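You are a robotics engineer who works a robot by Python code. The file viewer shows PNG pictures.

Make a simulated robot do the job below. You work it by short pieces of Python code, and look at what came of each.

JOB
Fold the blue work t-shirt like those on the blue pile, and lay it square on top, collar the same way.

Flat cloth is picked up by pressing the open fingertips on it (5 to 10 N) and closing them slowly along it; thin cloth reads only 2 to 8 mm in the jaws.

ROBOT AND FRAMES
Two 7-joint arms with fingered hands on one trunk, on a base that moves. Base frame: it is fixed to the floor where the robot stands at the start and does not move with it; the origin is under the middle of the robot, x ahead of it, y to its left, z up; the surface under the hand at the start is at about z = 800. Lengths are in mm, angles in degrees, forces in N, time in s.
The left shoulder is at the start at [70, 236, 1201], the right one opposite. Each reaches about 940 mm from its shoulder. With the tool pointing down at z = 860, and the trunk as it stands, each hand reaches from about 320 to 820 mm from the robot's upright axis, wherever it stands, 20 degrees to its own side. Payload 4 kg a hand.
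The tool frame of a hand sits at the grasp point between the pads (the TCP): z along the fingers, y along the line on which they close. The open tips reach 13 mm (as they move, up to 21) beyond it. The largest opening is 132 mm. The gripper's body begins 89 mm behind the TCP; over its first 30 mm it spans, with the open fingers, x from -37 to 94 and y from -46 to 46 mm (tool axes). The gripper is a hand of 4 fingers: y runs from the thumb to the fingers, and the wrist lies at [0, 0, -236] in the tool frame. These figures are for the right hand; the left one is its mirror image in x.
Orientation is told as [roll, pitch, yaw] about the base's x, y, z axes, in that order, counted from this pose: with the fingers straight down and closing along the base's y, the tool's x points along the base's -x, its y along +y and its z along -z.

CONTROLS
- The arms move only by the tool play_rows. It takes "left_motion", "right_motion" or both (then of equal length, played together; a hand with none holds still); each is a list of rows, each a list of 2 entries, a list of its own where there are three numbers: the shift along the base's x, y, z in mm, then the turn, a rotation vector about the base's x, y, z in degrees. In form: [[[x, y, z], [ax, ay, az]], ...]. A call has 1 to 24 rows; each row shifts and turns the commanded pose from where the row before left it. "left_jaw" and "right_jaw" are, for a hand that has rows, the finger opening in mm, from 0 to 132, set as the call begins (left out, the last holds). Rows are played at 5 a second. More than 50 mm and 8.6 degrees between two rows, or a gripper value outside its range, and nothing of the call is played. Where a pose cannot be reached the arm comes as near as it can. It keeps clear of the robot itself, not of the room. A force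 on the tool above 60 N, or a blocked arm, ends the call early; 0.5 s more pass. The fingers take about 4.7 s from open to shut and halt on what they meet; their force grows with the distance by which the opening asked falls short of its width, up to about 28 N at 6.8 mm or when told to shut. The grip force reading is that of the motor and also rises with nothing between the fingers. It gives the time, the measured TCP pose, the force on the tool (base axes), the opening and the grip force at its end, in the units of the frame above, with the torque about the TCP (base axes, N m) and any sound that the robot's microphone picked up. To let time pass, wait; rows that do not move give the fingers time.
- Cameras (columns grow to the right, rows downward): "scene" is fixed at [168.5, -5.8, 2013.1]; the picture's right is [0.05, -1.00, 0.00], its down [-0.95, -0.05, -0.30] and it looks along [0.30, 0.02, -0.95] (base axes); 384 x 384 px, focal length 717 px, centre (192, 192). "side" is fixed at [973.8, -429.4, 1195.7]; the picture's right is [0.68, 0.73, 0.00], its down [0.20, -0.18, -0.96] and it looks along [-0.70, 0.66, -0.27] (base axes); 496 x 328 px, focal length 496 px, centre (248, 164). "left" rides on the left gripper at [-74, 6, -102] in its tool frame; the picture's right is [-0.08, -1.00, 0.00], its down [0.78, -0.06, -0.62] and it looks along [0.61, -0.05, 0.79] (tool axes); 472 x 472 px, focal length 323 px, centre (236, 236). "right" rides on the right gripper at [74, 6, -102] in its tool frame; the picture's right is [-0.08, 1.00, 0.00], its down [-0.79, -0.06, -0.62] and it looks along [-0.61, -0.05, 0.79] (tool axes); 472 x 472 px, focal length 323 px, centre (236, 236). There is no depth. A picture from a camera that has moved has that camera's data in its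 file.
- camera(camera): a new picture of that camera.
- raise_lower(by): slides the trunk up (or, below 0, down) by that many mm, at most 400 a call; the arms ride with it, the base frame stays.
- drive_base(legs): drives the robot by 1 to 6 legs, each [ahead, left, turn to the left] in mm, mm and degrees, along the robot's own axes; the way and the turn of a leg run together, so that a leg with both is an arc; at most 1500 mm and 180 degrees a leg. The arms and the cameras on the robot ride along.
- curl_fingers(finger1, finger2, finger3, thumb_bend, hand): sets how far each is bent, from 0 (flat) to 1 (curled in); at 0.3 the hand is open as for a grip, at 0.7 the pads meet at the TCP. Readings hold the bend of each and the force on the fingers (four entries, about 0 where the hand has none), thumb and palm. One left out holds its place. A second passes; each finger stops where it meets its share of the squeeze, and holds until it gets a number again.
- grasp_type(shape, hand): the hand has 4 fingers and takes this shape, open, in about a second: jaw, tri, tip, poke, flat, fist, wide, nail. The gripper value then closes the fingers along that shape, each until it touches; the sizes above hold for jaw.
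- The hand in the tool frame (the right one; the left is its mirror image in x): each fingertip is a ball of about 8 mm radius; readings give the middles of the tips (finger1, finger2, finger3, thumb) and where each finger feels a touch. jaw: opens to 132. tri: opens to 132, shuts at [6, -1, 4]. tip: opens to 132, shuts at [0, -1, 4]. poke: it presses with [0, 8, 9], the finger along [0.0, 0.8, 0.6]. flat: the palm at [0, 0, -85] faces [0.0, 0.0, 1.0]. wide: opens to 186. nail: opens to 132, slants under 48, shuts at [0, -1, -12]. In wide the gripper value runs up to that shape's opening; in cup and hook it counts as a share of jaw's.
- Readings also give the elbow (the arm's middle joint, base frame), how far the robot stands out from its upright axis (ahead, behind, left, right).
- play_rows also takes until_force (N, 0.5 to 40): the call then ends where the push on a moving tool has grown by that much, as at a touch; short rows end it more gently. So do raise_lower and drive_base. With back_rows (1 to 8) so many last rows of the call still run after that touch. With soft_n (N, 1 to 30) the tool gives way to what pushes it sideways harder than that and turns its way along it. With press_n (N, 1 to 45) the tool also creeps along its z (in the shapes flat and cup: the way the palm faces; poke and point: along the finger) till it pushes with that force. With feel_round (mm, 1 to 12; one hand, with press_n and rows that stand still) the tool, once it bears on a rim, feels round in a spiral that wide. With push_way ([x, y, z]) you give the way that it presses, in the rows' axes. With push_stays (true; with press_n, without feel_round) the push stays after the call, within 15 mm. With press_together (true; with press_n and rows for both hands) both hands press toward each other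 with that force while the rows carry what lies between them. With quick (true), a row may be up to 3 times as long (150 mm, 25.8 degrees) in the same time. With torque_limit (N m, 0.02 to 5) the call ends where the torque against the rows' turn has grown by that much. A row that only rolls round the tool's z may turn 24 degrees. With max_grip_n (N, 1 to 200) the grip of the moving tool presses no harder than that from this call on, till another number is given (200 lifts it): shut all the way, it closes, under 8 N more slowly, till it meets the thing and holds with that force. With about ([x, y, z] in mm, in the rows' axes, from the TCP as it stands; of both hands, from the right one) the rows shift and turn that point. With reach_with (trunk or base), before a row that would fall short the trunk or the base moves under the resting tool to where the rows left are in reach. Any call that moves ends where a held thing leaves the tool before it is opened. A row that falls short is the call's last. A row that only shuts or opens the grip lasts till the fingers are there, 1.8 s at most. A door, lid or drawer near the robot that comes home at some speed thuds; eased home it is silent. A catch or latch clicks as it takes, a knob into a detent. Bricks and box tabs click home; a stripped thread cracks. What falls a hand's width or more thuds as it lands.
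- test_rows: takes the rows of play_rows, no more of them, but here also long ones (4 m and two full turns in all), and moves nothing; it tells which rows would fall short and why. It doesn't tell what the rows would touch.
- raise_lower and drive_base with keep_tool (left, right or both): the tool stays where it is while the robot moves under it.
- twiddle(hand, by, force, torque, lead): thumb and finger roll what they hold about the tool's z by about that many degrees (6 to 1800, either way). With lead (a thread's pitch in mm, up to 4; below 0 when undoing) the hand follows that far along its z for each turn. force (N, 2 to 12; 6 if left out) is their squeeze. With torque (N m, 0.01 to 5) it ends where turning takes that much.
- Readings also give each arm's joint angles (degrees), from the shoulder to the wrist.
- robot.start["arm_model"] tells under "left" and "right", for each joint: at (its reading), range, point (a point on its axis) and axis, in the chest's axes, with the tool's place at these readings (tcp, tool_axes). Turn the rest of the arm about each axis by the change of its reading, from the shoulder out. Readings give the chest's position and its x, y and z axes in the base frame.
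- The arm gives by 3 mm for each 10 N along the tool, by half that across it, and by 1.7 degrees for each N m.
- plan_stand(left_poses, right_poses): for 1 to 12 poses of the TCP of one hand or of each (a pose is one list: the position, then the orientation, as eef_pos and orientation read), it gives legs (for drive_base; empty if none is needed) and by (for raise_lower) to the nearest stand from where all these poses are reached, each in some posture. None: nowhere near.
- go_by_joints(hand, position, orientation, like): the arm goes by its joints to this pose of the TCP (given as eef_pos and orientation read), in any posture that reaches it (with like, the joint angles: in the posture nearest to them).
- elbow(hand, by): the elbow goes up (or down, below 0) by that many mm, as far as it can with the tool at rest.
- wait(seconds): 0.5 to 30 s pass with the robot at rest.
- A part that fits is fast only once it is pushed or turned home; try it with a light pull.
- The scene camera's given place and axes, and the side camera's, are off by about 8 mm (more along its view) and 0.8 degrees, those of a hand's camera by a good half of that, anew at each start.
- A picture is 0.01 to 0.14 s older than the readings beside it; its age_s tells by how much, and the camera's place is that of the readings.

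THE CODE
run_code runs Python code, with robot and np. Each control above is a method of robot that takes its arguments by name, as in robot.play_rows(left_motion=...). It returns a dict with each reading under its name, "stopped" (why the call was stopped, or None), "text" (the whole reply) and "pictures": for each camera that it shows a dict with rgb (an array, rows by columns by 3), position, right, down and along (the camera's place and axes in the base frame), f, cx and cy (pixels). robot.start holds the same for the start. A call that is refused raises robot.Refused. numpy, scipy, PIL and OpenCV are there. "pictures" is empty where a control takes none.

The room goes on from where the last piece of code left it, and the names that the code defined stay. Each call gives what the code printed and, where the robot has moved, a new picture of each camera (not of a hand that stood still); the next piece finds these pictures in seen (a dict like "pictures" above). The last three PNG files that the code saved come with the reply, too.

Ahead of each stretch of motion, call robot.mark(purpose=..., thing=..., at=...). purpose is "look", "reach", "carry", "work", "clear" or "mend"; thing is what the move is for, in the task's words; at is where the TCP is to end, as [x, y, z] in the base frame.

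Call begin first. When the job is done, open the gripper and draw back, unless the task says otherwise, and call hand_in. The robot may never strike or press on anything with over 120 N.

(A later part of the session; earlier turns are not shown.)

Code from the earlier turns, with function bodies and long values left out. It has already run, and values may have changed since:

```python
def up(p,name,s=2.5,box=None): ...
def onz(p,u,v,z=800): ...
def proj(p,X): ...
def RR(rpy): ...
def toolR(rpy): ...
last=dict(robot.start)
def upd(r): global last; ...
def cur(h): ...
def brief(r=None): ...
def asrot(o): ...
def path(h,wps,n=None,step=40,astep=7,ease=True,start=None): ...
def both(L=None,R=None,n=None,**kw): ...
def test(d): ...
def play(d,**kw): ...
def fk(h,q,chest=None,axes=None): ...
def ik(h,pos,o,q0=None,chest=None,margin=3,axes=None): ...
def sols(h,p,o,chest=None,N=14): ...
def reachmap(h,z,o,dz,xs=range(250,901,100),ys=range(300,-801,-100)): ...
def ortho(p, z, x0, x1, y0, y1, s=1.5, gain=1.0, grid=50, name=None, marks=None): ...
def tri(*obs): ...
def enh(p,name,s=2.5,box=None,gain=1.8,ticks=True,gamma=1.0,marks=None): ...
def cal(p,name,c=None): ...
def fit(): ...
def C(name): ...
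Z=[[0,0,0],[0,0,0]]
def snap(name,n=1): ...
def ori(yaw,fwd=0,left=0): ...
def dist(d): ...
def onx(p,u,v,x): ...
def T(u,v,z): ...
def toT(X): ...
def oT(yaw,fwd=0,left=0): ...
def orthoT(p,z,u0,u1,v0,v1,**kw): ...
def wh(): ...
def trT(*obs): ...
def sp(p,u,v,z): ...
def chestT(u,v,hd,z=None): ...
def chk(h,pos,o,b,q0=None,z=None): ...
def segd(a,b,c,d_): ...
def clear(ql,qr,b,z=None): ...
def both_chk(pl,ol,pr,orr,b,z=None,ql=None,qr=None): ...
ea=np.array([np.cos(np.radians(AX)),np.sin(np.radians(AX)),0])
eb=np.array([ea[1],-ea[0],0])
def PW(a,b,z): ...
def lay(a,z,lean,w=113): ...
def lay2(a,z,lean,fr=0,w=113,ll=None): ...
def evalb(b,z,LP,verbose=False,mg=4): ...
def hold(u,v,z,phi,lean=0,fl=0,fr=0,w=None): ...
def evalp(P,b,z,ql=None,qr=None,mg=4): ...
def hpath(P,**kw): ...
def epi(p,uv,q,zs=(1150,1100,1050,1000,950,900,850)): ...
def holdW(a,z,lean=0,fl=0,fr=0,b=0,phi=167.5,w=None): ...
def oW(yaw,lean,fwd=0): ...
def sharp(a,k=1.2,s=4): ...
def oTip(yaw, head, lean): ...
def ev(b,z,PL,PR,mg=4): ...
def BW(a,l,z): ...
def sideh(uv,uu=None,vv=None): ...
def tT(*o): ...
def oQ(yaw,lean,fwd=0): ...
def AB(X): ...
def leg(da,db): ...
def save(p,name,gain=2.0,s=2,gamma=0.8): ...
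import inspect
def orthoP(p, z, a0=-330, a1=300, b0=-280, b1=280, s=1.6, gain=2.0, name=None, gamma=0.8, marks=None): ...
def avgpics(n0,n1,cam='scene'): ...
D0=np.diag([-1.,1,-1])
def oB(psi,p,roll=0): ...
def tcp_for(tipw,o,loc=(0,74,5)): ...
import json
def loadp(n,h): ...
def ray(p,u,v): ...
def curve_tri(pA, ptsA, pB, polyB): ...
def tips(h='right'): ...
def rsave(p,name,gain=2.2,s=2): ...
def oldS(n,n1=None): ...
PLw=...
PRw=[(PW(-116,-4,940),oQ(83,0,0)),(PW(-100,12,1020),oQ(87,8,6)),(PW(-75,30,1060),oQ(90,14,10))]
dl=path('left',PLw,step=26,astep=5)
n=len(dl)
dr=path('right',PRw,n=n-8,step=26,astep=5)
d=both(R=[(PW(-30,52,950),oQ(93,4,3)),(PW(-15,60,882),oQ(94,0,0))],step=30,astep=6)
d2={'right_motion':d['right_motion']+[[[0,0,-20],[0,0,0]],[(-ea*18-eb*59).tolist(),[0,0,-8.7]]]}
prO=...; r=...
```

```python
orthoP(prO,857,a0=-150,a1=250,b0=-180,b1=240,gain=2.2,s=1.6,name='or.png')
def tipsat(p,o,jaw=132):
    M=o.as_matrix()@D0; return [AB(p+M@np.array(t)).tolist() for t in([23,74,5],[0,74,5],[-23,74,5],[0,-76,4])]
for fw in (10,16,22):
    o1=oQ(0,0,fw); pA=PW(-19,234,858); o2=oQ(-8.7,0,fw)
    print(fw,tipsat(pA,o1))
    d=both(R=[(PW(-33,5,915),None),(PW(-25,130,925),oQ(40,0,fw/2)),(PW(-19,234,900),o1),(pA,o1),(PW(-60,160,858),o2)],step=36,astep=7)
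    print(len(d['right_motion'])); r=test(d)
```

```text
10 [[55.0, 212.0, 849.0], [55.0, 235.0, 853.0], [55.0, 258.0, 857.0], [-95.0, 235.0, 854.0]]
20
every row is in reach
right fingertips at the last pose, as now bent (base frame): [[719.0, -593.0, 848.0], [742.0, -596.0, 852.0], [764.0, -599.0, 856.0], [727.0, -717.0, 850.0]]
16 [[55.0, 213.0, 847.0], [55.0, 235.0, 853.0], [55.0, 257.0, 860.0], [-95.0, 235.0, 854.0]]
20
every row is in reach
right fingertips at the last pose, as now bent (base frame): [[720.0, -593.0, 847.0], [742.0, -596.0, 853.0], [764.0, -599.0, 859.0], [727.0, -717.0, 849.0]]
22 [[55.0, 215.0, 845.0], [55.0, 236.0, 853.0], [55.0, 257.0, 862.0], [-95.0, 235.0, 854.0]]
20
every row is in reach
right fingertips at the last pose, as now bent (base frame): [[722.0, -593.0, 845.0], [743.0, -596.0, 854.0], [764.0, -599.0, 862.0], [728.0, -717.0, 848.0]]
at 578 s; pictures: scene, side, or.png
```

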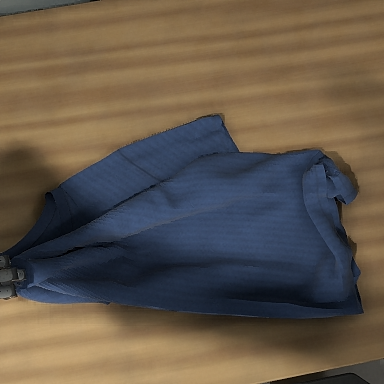

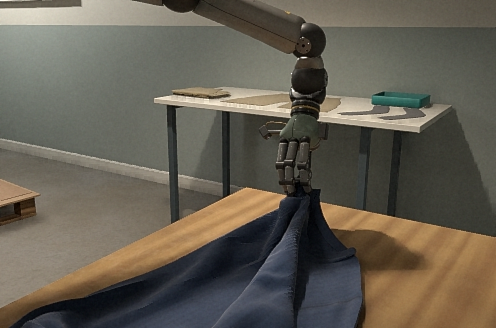

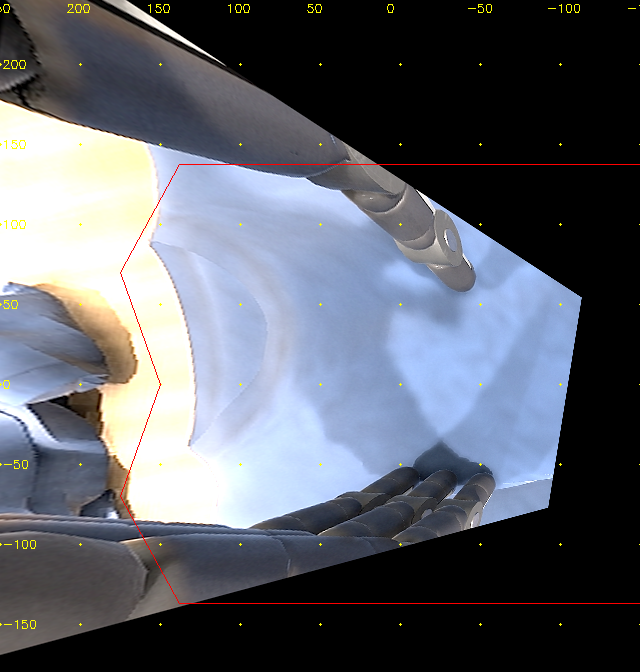

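```python
o1=oQ(0,-1.5,8); o2=oQ(-8.7,-1.5,8); pA=PW(-19,238,850); pB=PW(-55,166,850)
robot.mark(purpose='mend',thing="top shirt of the blue pile: push it back in line",at=pB.round(0).tolist())
d=both(R=[(PW(-33,15,905),None),(PW(-25,140,920),oQ(36,0,4)),(PW(-19,236,895),o1),(pA,o1)],step=36,astep=7)
d2={'right_motion':d['right_motion']+[[(pB-pA).tolist(),[0,0,-8.7]]]}
r=test(d2)
if 'short' not in r['text']:
    r=play(d,right_jaw=132); print(tips())
    prP=snap('right',2); save(prP,'a.png',2.0)
    d=both(R=[(PW(-21,227,850),o1),(pB,o2)],step=8,astep=2)
    r=play(d,until_force=12); print(tips())
    prQ=snap('right',2); save(prQ,'r.png',2.0)
```

```text
every row is in reach
right fingertips at the last pose, as now bent (base frame): [[725.0, -588.0, 840.0], [748.0, -591.0, 844.0], [770.0, -594.0, 847.0], [732.0, -712.0, 842.0]]
t 581.9 stopped None
  left [368.4, 275.4, 885.0] [29.9, 7.5, -163.3] F [-0.2, 0.1, -0.5] open 0.0 grip 27.6 J [77.2, 69.2, -103.9, 54.4, -63.4, 41.6, -10.3]
  right [812.1, -612.2, 847.8] [1.1, -8.2, 1.5] F [-0.9, 0.4, -0.6] open 131.3 grip 0.1 J [79.8, 26.5, -111.4, 28.7, -59.9, 15.7, 22.3]
[[55.0, 217.0, 841.0], [54.0, 239.0, 845.0], [54.0, 263.0, 847.0], [-96.0, 238.0, 843.0]]
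t 586.3 stopped None
  left [368.5, 274.9, 885.0] [29.9, 7.5, -163.3] F [-0.1, -0.2, -0.1] open 0.0 grip 28.1 J [77.3, 69.1, -104.0, 54.3, -63.5, 41.7, -10.3]
  right [739.2, -650.2, 849.8] [2.5, -7.7, -7.0] F [0.0, 0.5, -1.0] open 131.7 grip 0.1 J [80.8, 48.4, -104.5, 64.6, -60.4, 0.5, 38.9]
[[22.0, 154.0, 845.0], [17.0, 176.0, 848.0], [14.0, 199.0, 851.0], [-131.0, 153.0, 843.0]]
at 586 s; pictures: scene, right, side, a.png, r.png
```

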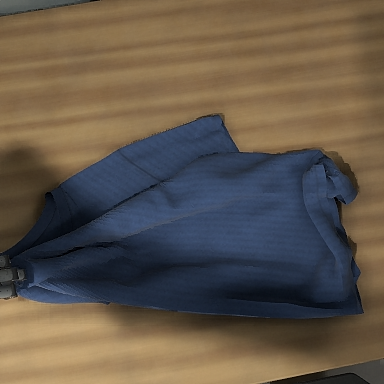

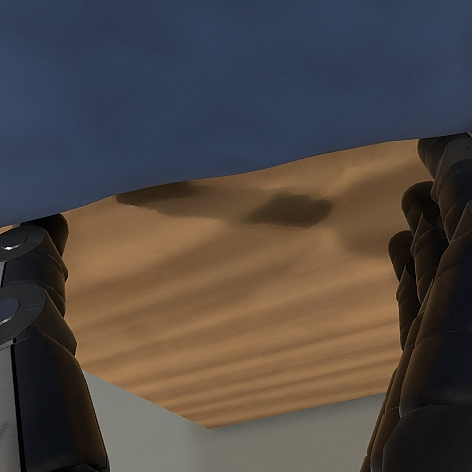

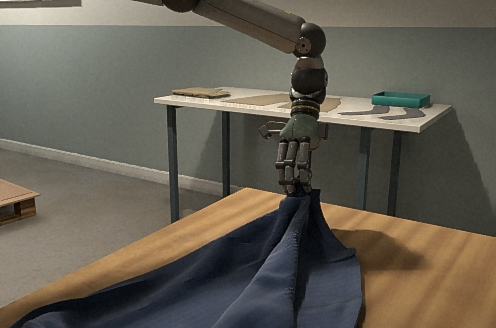

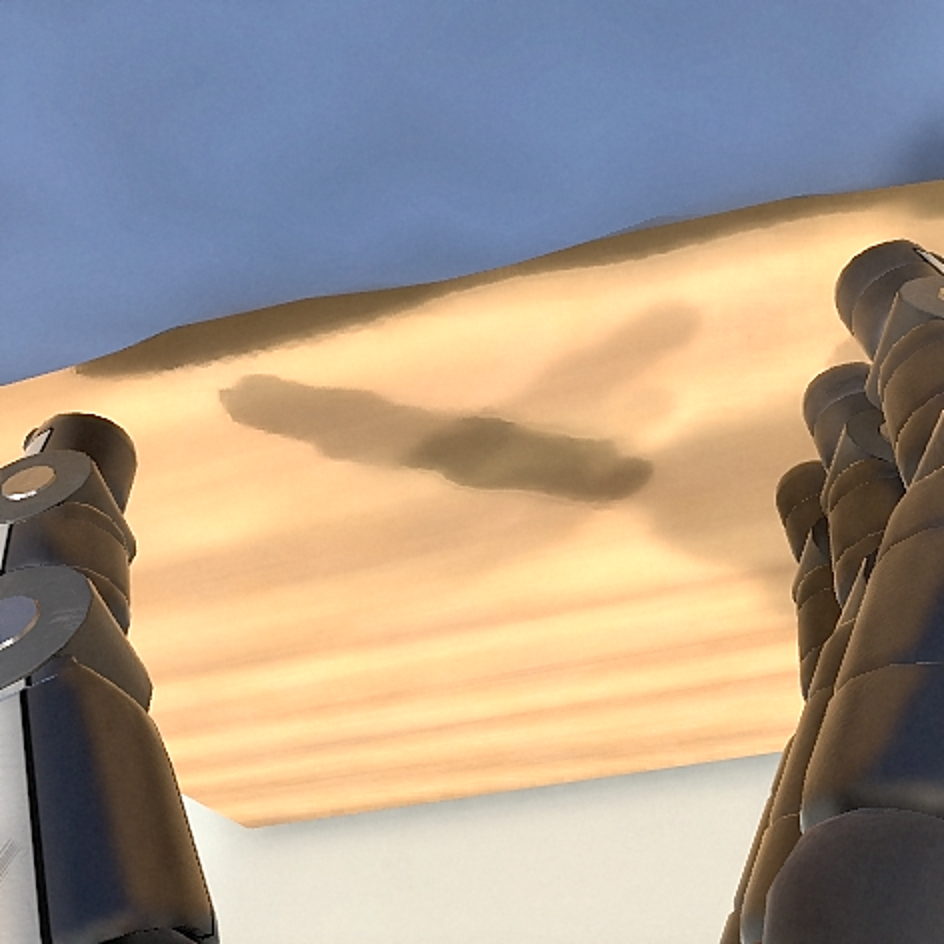

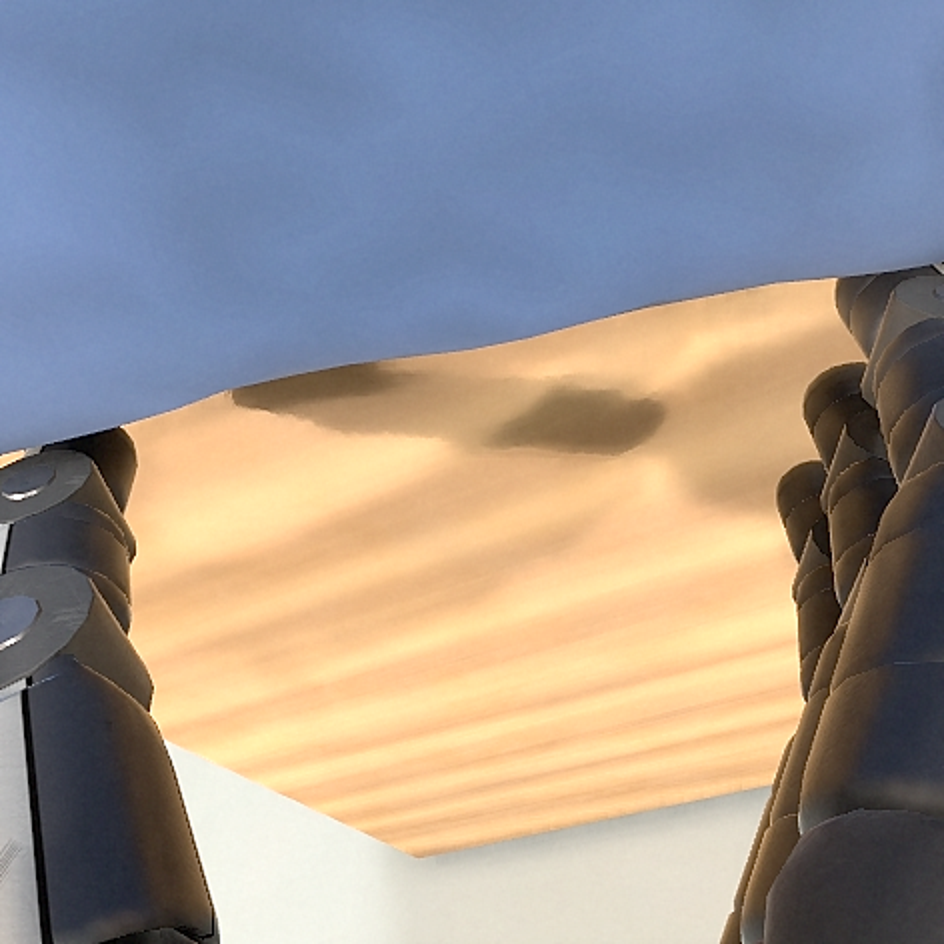

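```python
robot.mark(purpose='mend',thing='blue work t-shirt: reach for the near hem corner',at=T(292,-368,860).round(0).tolist())
d=both(R=[(PW(-53,178,856),None),(PW(-45,165,920),None),(PW(-10,20,1030),oQ(15,0,0)),(PW(25,-85,1065),oQ(25,8,-6))],step=36,astep=7)
r=test(d)
if 'short' not in r['text']:
    r=play(d)
    prR=snap('right',3); save(prR,'r.png',2.0)
    orthoP(prR,848,a0=-260,a1=340,b0=-220,b1=260,gain=2.2,s=1.5,name='or.png')
    sc_=snap('scene',6); orthoT(sc_,806,230,480,-440,-200,s=4,gain=3.0,name='a.png',grid=20);
```

```text
every row is in reach
right fingertips at the last pose, as now bent (base frame): [[432.0, -522.0, 1057.0], [453.0, -512.0, 1054.0], [473.0, -502.0, 1050.0], [521.0, -645.0, 1068.0]]
t 589.5 stopped None
  left [368.5, 275.0, 884.9] [29.9, 7.5, -163.3] F [0.1, -0.3, -0.1] open 0.0 grip 28.3 J [76.6, 68.9, -102.8, 53.8, -64.2, 41.3, -10.9]
  right [487.1, -576.5, 1064.8] [-4.6, 8.9, 26.2] F [-0.7, 0.4, -0.9] open 131.5 grip 0.0 J [130.6, 49.8, -129.7, 125.8, -79.1, 21.0, 54.6]
at 589 s; pictures: scene, right, side, r.png, or.png, a.png
```

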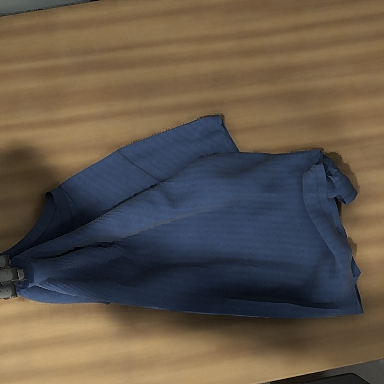

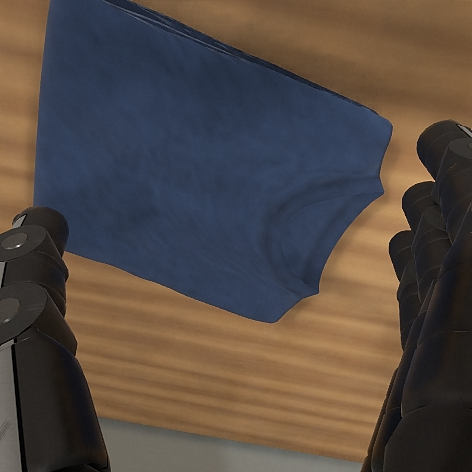

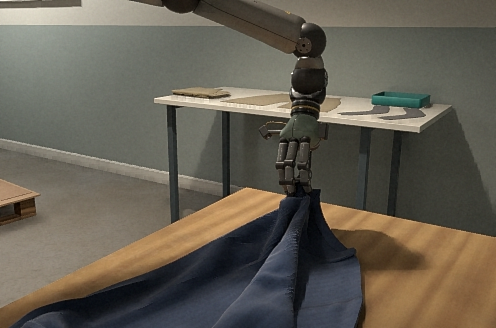

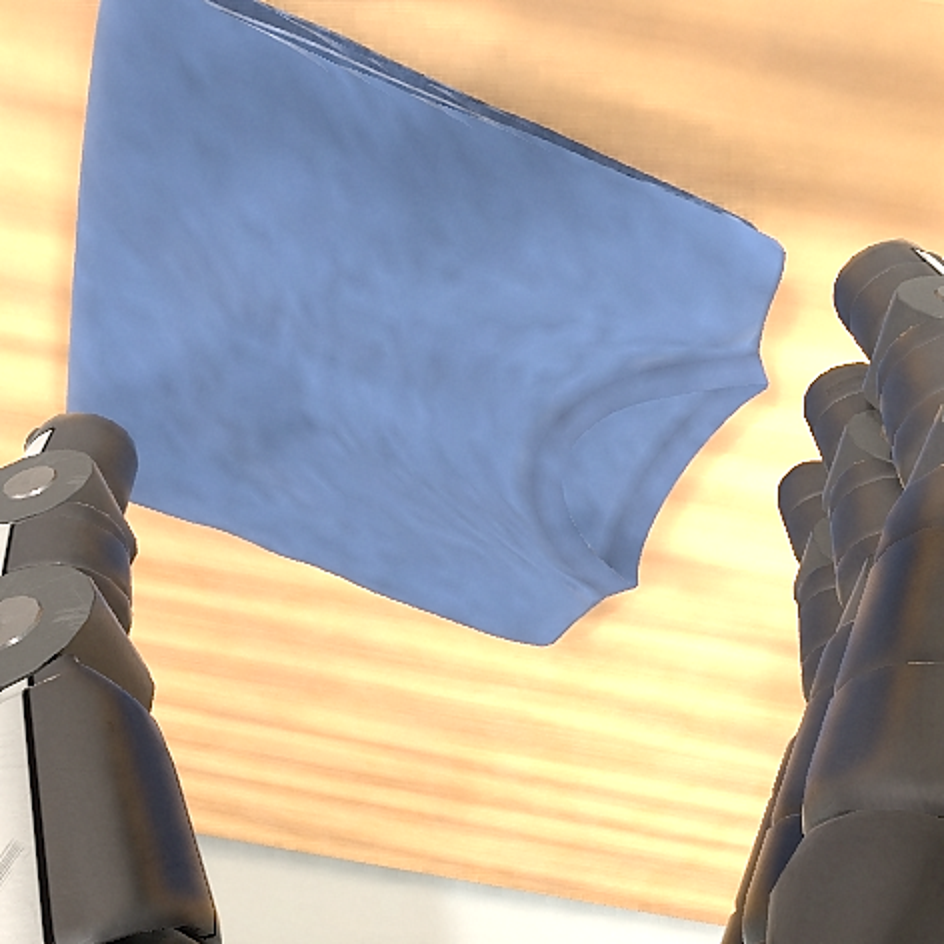

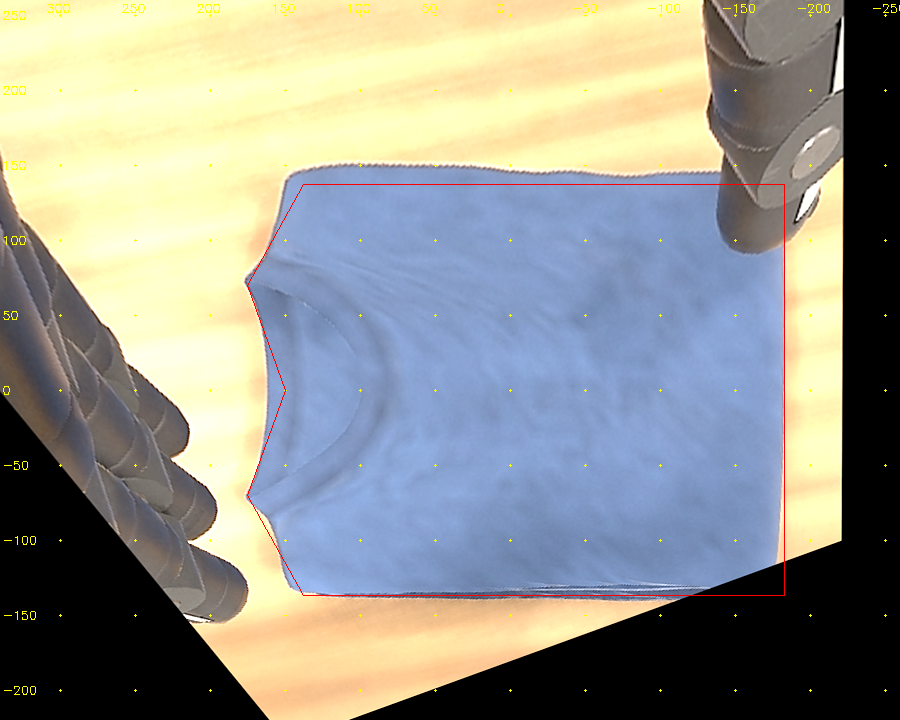

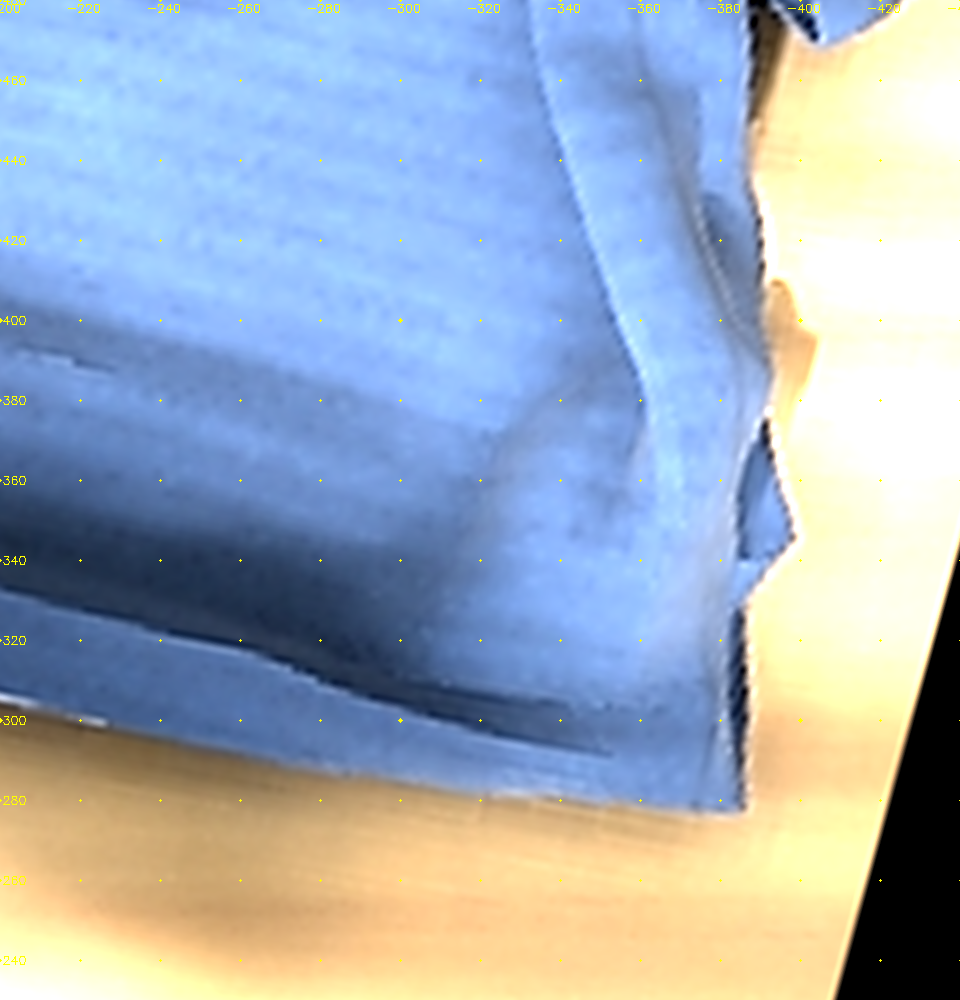

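```python
oH=oT(90,0,0)
d=both(R=[(T(320,-480,990),oT(55,0,0)),(T(292,-385,885),oH)],step=34,astep=7)
d2={'right_motion':d['right_motion']+[[(T(0,15,-68)).tolist(),[0,0,0]]]}
r=test(d2)
if 'short' not in r['text']:
    r=play(d,right_jaw=62)
    prS=snap('right',3); save(prS,'r.png',2.0)
    orthoT(prS,805,200,480,-460,-200,s=3,gain=2.2,name='a.png',grid=20);
```

```text
every row is in reach
right fingertips at the last pose, as now bent (base frame): [[308.0, -328.0, 812.0], [303.0, -305.0, 812.0], [297.0, -283.0, 812.0], [448.0, -268.0, 814.0]]
t 592.8 stopped None
  left [368.3, 275.4, 884.7] [29.9, 7.5, -163.3] F [-0.2, -0.2, -0.3] open 0.0 grip 27.9 J [76.6, 69.2, -102.6, 54.3, -64.1, 41.0, -10.6]
  right [377.5, -300.7, 884.5] [0.3, 0.0, 104.3] F [-0.7, 0.4, -0.7] open 62.1 grip 0.2 J [101.4, 3.4, -125.0, 116.4, -54.1, -3.9, 17.9]
at 593 s; pictures: scene, right, side, r.png, a.png
```

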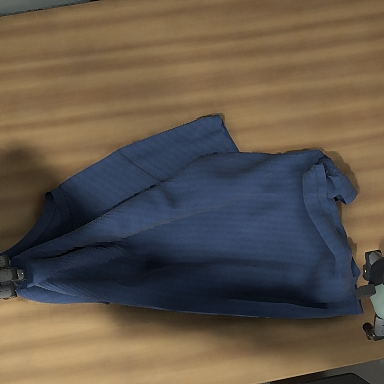

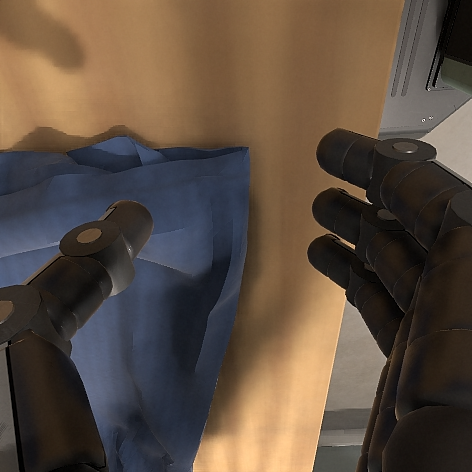

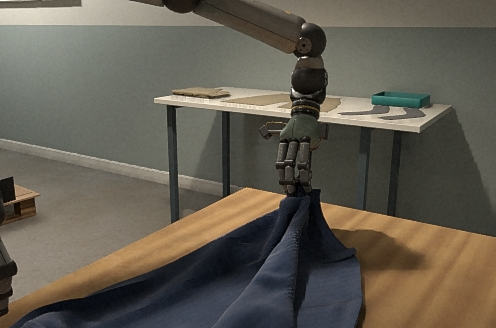

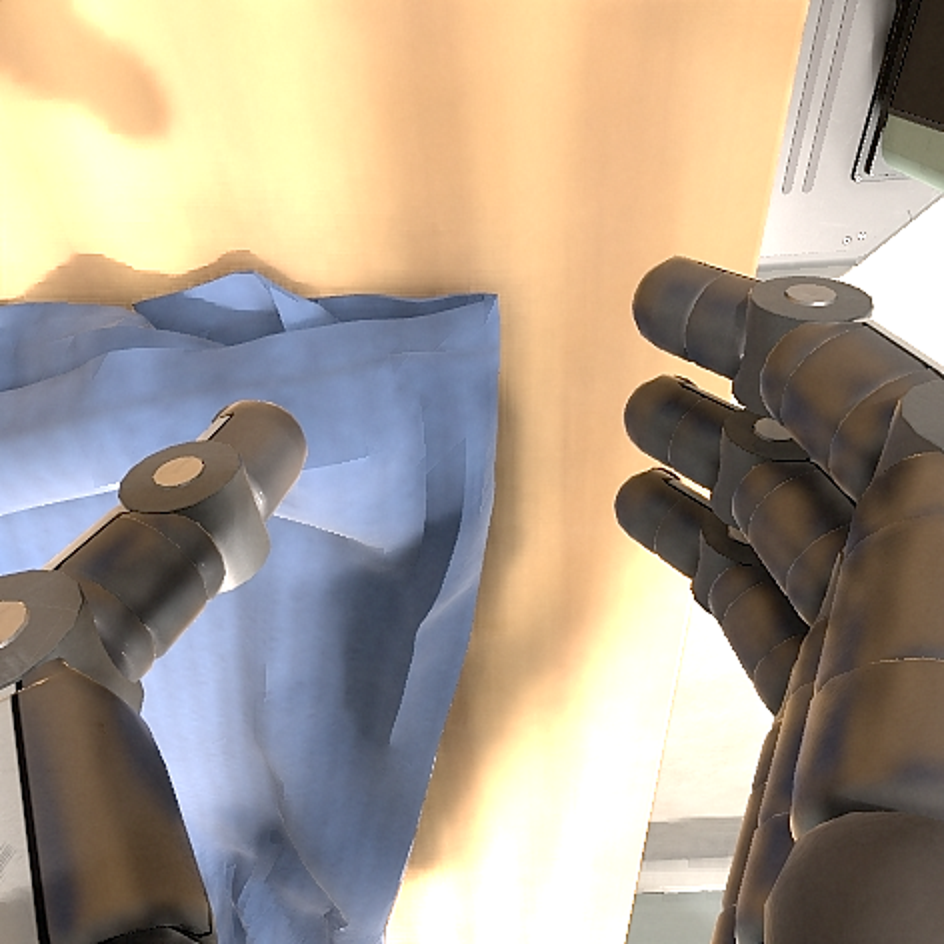

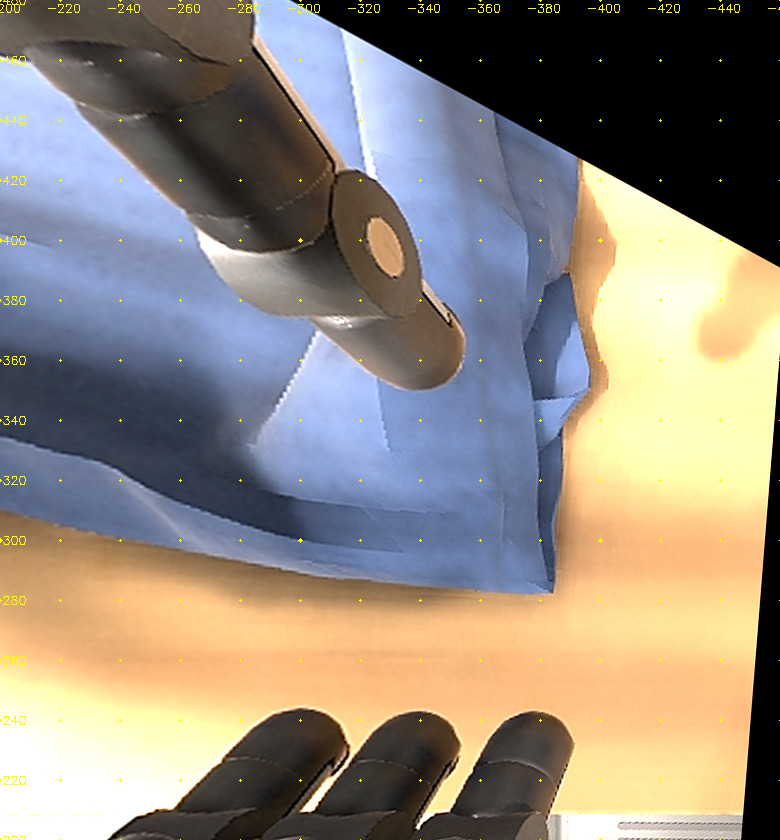

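```python
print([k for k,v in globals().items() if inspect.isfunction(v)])
robot.mark(purpose='mend',thing='blue work t-shirt: pinch the near hem corner',at=T(305,-358,817).round(0).tolist())
d=both(R=[(T(304,-362,850),oH),(T(305,-358,826),oH)],step=20)
r=play(d)
r=upd(robot.play_rows(right_motion=[[[0,0,-3],[0,0,0]]]*2+[Z]*3,press_n=4)); brief(r)
prT=snap('right',2); save(prT,'a.png',2.0)
r=upd(robot.play_rows(right_motion=[Z]*10,right_jaw=0,press_n=4)); brief(r); print(last['right_fingertips'])
prU=snap('right',2); save(prU,'r.png',2.0)
```

```text
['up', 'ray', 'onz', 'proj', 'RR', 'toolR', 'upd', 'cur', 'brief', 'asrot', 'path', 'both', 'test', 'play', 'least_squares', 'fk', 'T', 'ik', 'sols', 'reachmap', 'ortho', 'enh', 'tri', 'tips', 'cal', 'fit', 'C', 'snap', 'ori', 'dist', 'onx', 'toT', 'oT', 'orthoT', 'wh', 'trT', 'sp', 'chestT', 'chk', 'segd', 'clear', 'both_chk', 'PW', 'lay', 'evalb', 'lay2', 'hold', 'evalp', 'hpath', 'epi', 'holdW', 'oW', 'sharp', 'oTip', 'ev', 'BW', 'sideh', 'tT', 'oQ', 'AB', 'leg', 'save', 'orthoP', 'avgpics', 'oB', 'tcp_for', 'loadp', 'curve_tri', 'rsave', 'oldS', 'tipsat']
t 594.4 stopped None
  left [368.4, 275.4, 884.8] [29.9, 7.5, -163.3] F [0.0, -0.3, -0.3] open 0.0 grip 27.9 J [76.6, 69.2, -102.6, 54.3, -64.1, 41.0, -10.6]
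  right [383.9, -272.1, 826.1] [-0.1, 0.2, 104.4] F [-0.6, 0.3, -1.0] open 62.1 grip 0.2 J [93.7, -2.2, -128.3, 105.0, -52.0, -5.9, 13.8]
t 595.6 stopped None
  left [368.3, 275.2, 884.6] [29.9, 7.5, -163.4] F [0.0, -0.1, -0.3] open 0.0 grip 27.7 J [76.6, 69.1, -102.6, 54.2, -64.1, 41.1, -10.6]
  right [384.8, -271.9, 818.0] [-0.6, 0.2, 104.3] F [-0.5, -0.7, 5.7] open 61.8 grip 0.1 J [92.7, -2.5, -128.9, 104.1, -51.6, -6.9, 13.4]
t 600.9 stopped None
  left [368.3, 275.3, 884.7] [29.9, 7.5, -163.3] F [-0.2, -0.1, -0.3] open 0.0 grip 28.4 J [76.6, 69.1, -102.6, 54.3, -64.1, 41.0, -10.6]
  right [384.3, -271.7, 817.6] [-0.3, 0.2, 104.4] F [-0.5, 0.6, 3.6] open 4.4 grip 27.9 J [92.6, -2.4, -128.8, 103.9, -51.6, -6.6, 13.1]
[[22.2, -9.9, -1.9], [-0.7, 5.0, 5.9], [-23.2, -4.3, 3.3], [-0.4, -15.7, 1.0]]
at 601 s; pictures: scene, right, side, a.png, r.png
```

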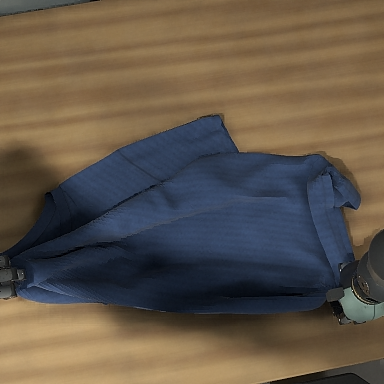

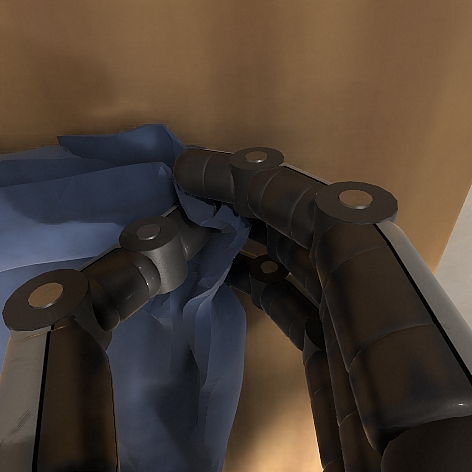

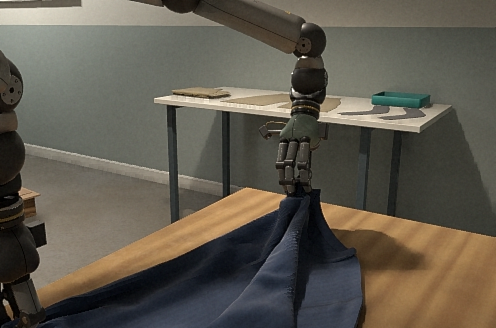

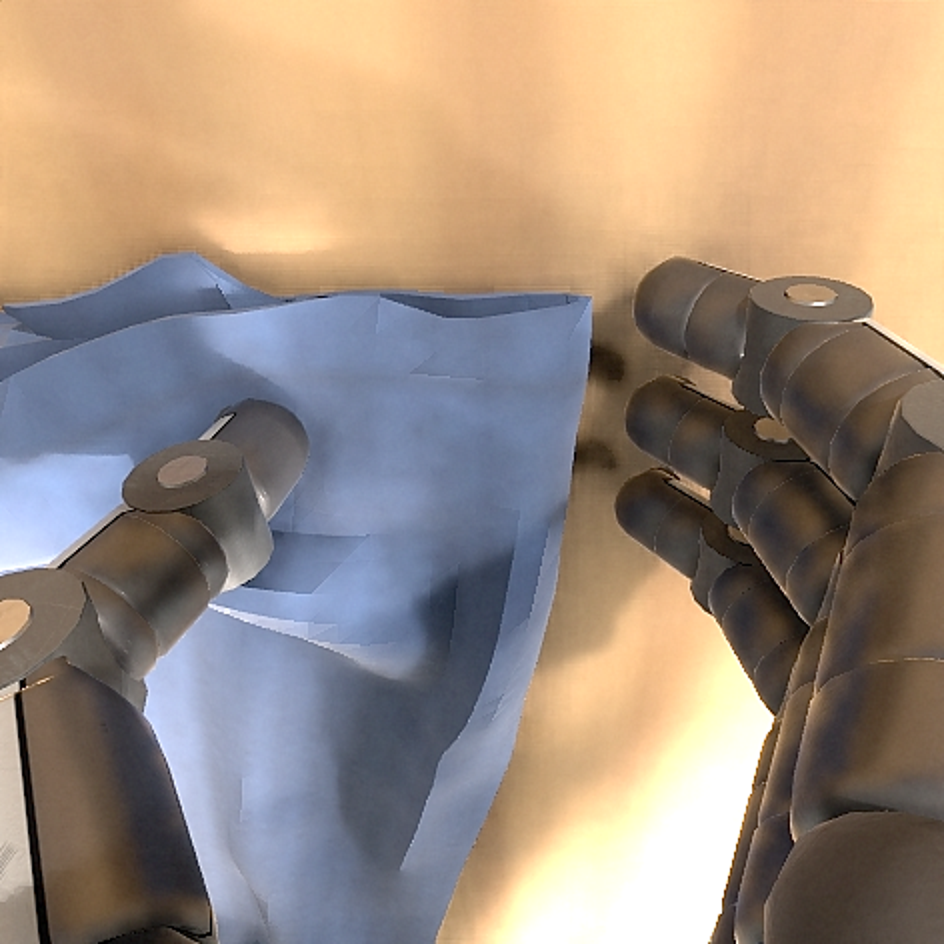

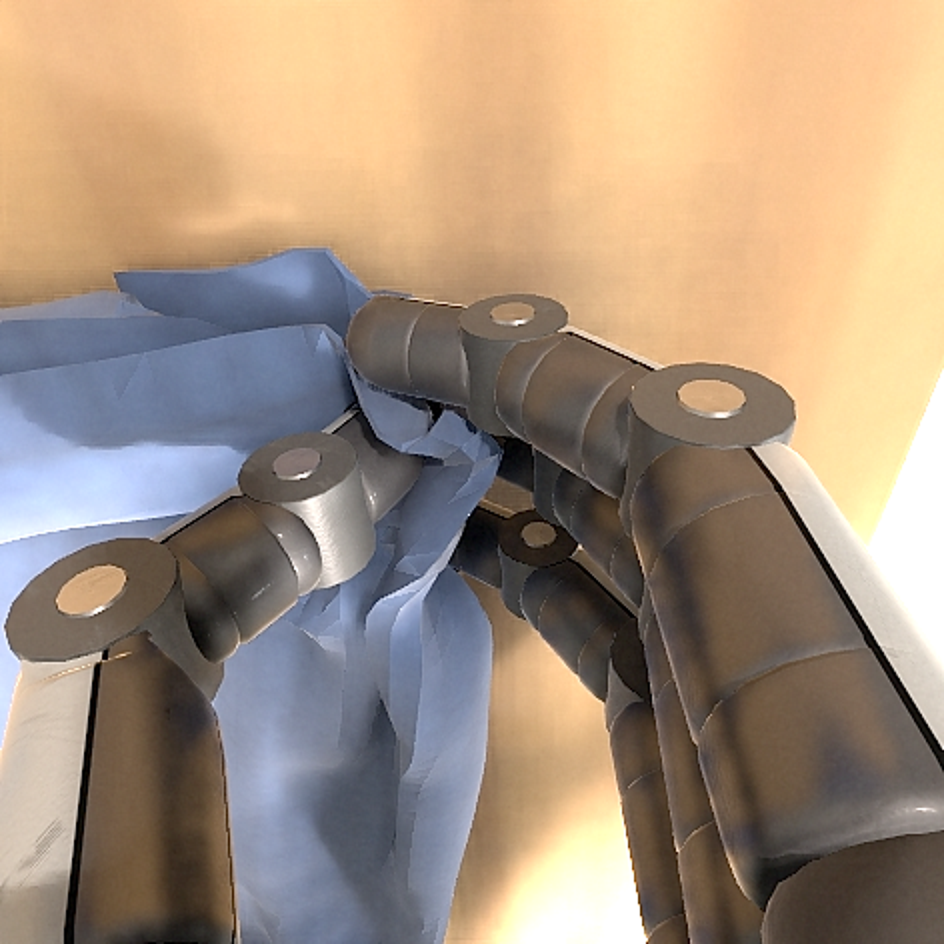

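```python
def tcp_from_pic(n,h):
    j=json.load(open(f'pics/{n:03d}_{h}.json')); Cw=np.stack([j['right'],j['down'],j['along']],1)
    if h=='left': Ct=np.stack([[-0.08,-1,0],[0.78,-0.06,-0.62],[0.61,-0.05,0.79]],1); off=np.array([-74,6,-102])
    else: Ct=np.stack([[-0.08,1,0],[-0.79,-0.06,-0.62],[-0.61,-0.05,0.79]],1); off=np.array([74,6,-102])
    M=Cw@np.linalg.inv(Ct); p=np.array(j['position'])-M@off
    return toT(p).round(0).tolist(),toT(M[:,2]).round(2).tolist(),toT(M[:,1]).round(2).tolist()
prev=None
for n in range(147,330):
    try:
        a=(tcp_from_pic(n,'left'),tcp_from_pic(n,'right'))
    except Exception as e: continue
    if prev is None or np.abs(np.array(a[0][0]+a[1][0])-np.array(prev[0][0]+prev[1][0])).max()>8: print(n,a); prev=a
```

```text
147 (([494.0, 122.0, 1221.0], [0.03, -0.52, -0.85], [-0.96, 0.21, -0.16]), ([604.0, -58.0, 817.0], [-0.01, 0.0, -1.0], [-0.81, -0.59, 0.0]))
151 (([493.0, 114.0, 1369.0], [0.03, -0.19, -0.98], [-0.96, 0.24, -0.08]), ([373.0, -359.0, 1367.0], [0.13, 0.15, -0.98], [-0.96, 0.25, -0.09]))
161 (([503.0, 153.0, 1370.0], [0.04, -0.19, -0.98], [-0.96, 0.24, -0.08]), ([363.0, -396.0, 1367.0], [0.13, 0.15, -0.98], [-0.96, 0.25, -0.09]))
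173 (([180.0, 125.0, 1402.0], [-0.0, -0.27, -0.96], [-1.0, 0.0, -0.0]), ([181.0, -447.0, 1402.0], [-0.0, 0.28, -0.95], [-1.0, 0.0, -0.0]))
176 (([471.0, 127.0, 1121.0], [0.2, -0.05, -0.97], [-0.98, 0.0, -0.2]), ([472.0, -448.0, 1122.0], [0.2, 0.06, -0.97], [-0.98, 0.0, -0.21]))
201 (([695.0, 126.0, 914.0], [0.25, -0.01, -0.96], [-0.96, 0.01, -0.25]), ([696.0, -451.0, 914.0], [0.25, 0.01, -0.96], [-0.96, -0.0, -0.26]))
209 (([797.0, 129.0, 845.0], [0.5, 0.0, -0.86], [-0.86, 0.0, -0.5]), ([762.0, -452.0, 854.0], [0.44, 0.0, -0.9], [-0.9, -0.01, -0.44]))
215 (([640.0, 127.0, 940.0], [0.09, -0.0, -0.99], [-0.99, -0.0, -0.09]), ([685.0, -451.0, 900.0], [0.61, 0.0, -0.79], [-0.79, -0.0, -0.61]))
225 (([705.0, 127.0, 834.0], [0.17, -0.0, -0.98], [-0.98, 0.01, -0.17]), ([719.0, -451.0, 838.0], [0.7, 0.01, -0.7], [-0.7, 0.0, -0.71]))
235 (([802.0, 132.0, 843.0], [0.5, -0.0, -0.86], [-0.86, 0.0, -0.5]), ([775.0, -451.0, 848.0], [0.57, 0.01, -0.81], [-0.81, 0.0, -0.57]))
244 (([714.0, 132.0, 842.0], [0.43, 0.0, -0.9], [-0.9, 0.0, -0.43]), ([692.0, -452.0, 846.0], [0.7, -0.0, -0.71], [-0.71, -0.01, -0.7]))
255 (([714.0, 69.0, 900.0], [0.08, 0.0, -0.99], [-0.86, 0.5, -0.07]), ([746.0, -451.0, 850.0], [0.7, 0.0, -0.71], [-0.71, 0.0, -0.7]))
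261 (([718.0, 50.0, 816.0], [0.03, -0.0, -1.0], [-0.51, 0.86, -0.02]), ([746.0, -451.0, 850.0], [0.7, 0.0, -0.71], [-0.71, 0.0, -0.7]))
264 (([688.0, 49.0, 850.0], [0.03, -0.0, -1.0], [-0.51, 0.86, -0.02]), ([746.0, -451.0, 850.0], [0.7, 0.0, -0.71], [-0.71, 0.0, -0.7]))
271 (([599.0, 42.0, 837.0], [0.03, 0.0, -1.0], [-0.51, 0.85, -0.02]), ([715.0, -451.0, 843.0], [0.7, 0.0, -0.71], [-0.71, 0.0, -0.7]))
280 (([559.0, 44.0, 905.0], [0.01, 0.0, -1.0], [-0.57, 0.82, -0.0]), ([590.0, -459.0, 905.0], [0.5, 0.01, -0.86], [-0.86, -0.01, -0.5]))
290 (([296.0, 41.0, 869.0], [-0.01, 0.0, -1.0], [-0.7, 0.71, 0.0]), ([422.0, -446.0, 872.0], [0.0, 0.01, -1.0], [-1.0, -0.0, -0.0]))
295 (([294.0, 39.0, 816.0], [-0.0, -0.0, -1.0], [-0.7, 0.71, 0.0]), ([425.0, -442.0, 815.0], [0.0, 0.01, -1.0], [-1.0, -0.0, -0.0]))
305 (([647.0, 44.0, 846.0], [-0.0, -0.0, -1.0], [-0.67, -0.74, 0.0]), ([544.0, -454.0, 846.0], [-0.47, 0.0, -0.88], [-0.88, -0.0, 0.47]))
320 (([649.0, 109.0, 949.0], [-0.0, -0.0, -1.0], [-0.94, -0.34, 0.0]), ([570.0, -459.0, 950.0], [-0.01, 0.01, -1.0], [-1.0, -0.0, 0.0]))
at 601 s; pictures: none, as the robot has not moved
```

```python
vL,vR=140,-415
def HP(u,z,tl,tr,fw,yl=258): return (T(u,vL,z),oT(yl,fw,-tl)),(T(u,vR,z),oT(90,fw,tr))
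print((oT(258,0,-30).as_matrix()@D0)[:,2]@np.array([T(1,0,0),T(0,1,0),[0,0,1]]).T)
def evs(b,z,W):
    PL=[HP(*w)[0] for w in W]; PR=[HP(*w)[1] for w in W]; print(b,z); ev(b,z,PL,PR)
evs((-150,-137,0),1311,[(340,950,30,15,0,215),(290,1150,35,25,5,245),(250,1335,40,35,10),(400,1190,35,25,10),(580,1000,30,15,10)])
evs((-150,-137,0),1420,[(340,950,30,15,0,215),(290,1150,35,25,5,245),(250,1335,40,35,10),(400,1190,35,25,10),(580,1000,30,15,10)])
evs((20,-137,0),1311,[(600,1000,30,15,5),(680,900,25,10,5),(745,835,20,5,5)])
evs((20,-137,0),1200,[(600,1000,30,15,5),(680,900,25,10,5),(745,835,20,5,5)])
```

```text
[-0.  -0.5 -0.9]
(-150, -137, 0) 1311
[340. 140. 950.] [ 340. -415.  950.] L [ 78.  67. -90. 101. -64.  19.  70.] 0.0 R [ 118.   52. -142.  109.  -45.   17.  -37.] 0.0 471
[ 290.  140. 1150.] [ 290. -415. 1150.] L [ 94.  80. -75. 118. -78.  33. 113.] 0.0 R [ 146.   72. -132.  122.  -68.   32.  -35.] 0.0 471
[ 250.  140. 1335.] [ 250. -415. 1335.] L [ 164.   77. -121.  116.  -80.   54.  134.] 0.0 R [ 166.   73. -124.  116.  -80.   53.  -33.] 5.3 471
[ 400.  140. 1190.] [ 400. -415. 1190.] L [ 136.   63. -129.  101.  -56.   41.  127.] 0.0 R [ 140.   58. -130.  103.  -60.   36.  -39.] 0.0 471
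[ 580.  140. 1000.] [ 580. -415. 1000.] L [ 100.   33. -132.   52.  -34.   49.  121.] 0.0 R [ 106.   27. -137.   57.  -42.   38.  -45.] 0.0 471
(-150, -137, 0) 1420
[340. 140. 950.] [ 340. -415.  950.] L [ 65.  62. -91.  91. -54.  15.  62.] 0.0 R [ 102.   47. -143.  100.  -34.   11.  -39.] 0.0 471
[ 290.  140. 1150.] [ 290. -415. 1150.] L [ 78.  82. -78. 118. -65.  23. 106.] 0.0 R [ 130.   74. -134.  123.  -58.   19.  -40.] 0.0 471
[ 250.  140. 1335.] [ 250. -415. 1335.] L [ 94.  88. -62. 125. -77.  42. 132.] 0.0 R [ 150.   85. -117.  127.  -78.   40.  -35.] 0.0 471
[ 400.  140. 1190.] [ 400. -415. 1190.] L [ 83.  68. -76. 100. -70.  23. 115.] 0.0 R [ 123.   62. -125.  105.  -55.   24.  -42.] 0.0 471
[ 580.  140. 1000.] [ 580. -415. 1000.] L [  82.   26. -119.   33.  -42.   47.  106.] 0.1 R [  92.   24. -134.   48.  -36.   35.  -48.] 0.0 471
(20, -137, 0) 1311
[ 600.  140. 1000.] [ 600. -415. 1000.] L [ 80.  58. -81.  86. -71.  19. 108.] 0.0 R [ 120.   44. -141.   96.  -44.   24.  -37.] 0.0 471
[680. 140. 900.] [ 680. -415.  900.] L [ 79.  39. -93.  55. -65.  21.  96.] 0.0 R [ 102.   29. -141.   70.  -37.   28.  -39.] 0.0 471
[745. 140. 835.] [ 745. -415.  835.] L [  78.   14. -137.   20.  -33.   54.  118.] 0.1 R [  83.   11. -143.   30.  -40.   41.  -47.] 0.0 471
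(20, -137, 0) 1200
[ 600.  140. 1000.] [ 600. -415. 1000.] L [ 96.  58. -85.  87. -80.  26. 112.] 0.0 R [ 131.   45. -136.   96.  -56.   33.  -39.] 0.0 471
[680. 140. 900.] [ 680. -415.  900.] L [ 91.  42. -95.  63. -73.  24. 102.] 0.0 R [ 114.   31. -138.   75.  -48.   32.  -41.] 0.0 471
[745. 140. 835.] [ 745. -415.  835.] L [  90.   21. -121.   32.  -59.   43.  100.] 0.0 R [ 100.   17. -143.   48.  -45.   39.  -45.] 0.0 471
at 601 s; pictures: none, as the robot has not moved
```

```python
robot.mark(purpose='mend',thing='blue work t-shirt: hang it from its side crease to spread it',at=T(250,-137,1310).round(0).tolist())
x,y,h=last['robot x, y, heading']; b0=toT([x,y,0]); print(b0)
r=upd(robot.drive_base(legs=[[float(-150-b0[0]),float(-137-b0[1]),0]],keep_tool='both')); brief(r); x,y,h=last['robot x, y, heading']; print(toT([x,y,0]),h)
W=[((400,168,940),(315,-378,900),30,8,3,200),((330,150,1080),(300,-402,1070),35,22,8,235),((270,140,1220),(268,-414,1220),42,35,15,252),((245,140,1315),(245,-414,1315),48,42,20,258)]
PL=[(T(*a),oT(yl,fw,-tl)) for a,b,tl,tr,fw,yl in W]; PR=[(T(*b),oT(90,fw,tr)) for a,b,tl,tr,fw,yl in W]
d=both(L=PL,R=PR,step=30,astep=6); print(len(d['left_motion']),dist(d)); r=test(d)
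```

```text
[ -68.1 -375.4    0. ]
t 606.4 stopped None
  left [367.1, 277.1, 885.0] [29.9, 7.5, -163.3] F [0.1, -0.2, 0.0] open 0.0 grip 28.1 J [71.4, 60.0, -90.1, 81.5, -54.0, 18.1, 22.8]
  right [384.0, -270.1, 818.0] [-0.2, 0.2, 104.4] F [-1.0, 0.4, 3.0] open 4.2 grip 27.5 J [100.9, 28.8, -144.6, 107.0, -40.1, -3.9, -18.4]
[-151.8 -136.4    0. ] 14.3
[552. 553. 555. 556. 556. 556. 556. 555. 554. 554. 554. 554. 554. 554.
 554. 554. 554. 554. 554. 554.]
20 None
every row is in reach
left fingertips at the last pose, as now bent (base frame): [[188.0, 177.0, 1326.0], [218.0, 193.0, 1315.0], [194.0, 211.0, 1295.0], [200.0, 196.0, 1315.0]]
right fingertips at the last pose, as now bent (base frame): [[356.0, -358.0, 1304.0], [336.0, -338.0, 1309.0], [337.0, -323.0, 1329.0], [355.0, -339.0, 1319.0]]
at 607 s; pictures: scene, side
```

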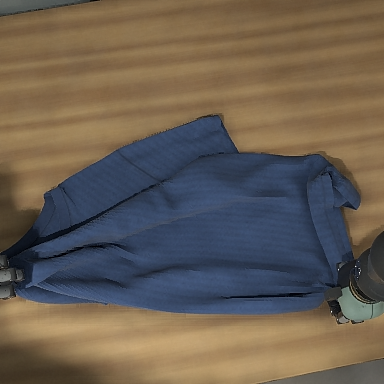

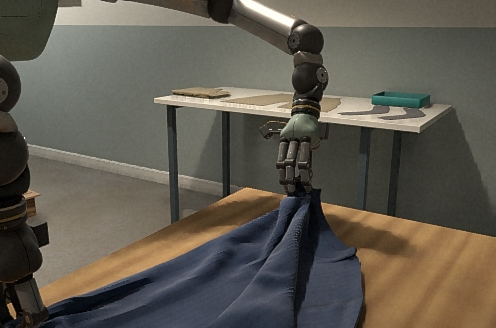

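```python
r=play(d); print(last['left_fingertips'],last['right_fingertips'])
ps=snap('side',3); pl=snap('left',2); pr=snap('right',2)
save(ps,'s.png',2.2,s=2); save(pl,'l.png',2.4); save(pr,'r.png',2.0)
```

```text
t 611.8 stopped None
  left [202.4, 196.0, 1314.5] [35.9, -40.5, -101.5] F [-0.1, 0.1, -0.6] open 0.0 grip 27.9 J [97.2, 95.2, -54.7, 126.5, -68.5, 48.3, 138.1]
  right [340.0, -341.6, 1314.6] [-24.0, -40.9, 113.2] F [-0.3, 1.7, -1.3] open 3.6 grip 27.6 J [139.4, 89.9, -91.5, 126.3, -78.3, 45.1, -30.6]
[[-23.2, -11.5, -2.0], [0.6, 14.0, 9.2], [22.8, -13.2, -0.6], [-0.1, -0.9, -1.8]] [[22.2, -9.9, -1.9], [0.1, 5.7, 7.5], [-23.2, -4.3, 3.3], [0.1, -15.1, 0.8]]
at 613 s; pictures: scene, right, left, side, s.png, l.png, r.png
```

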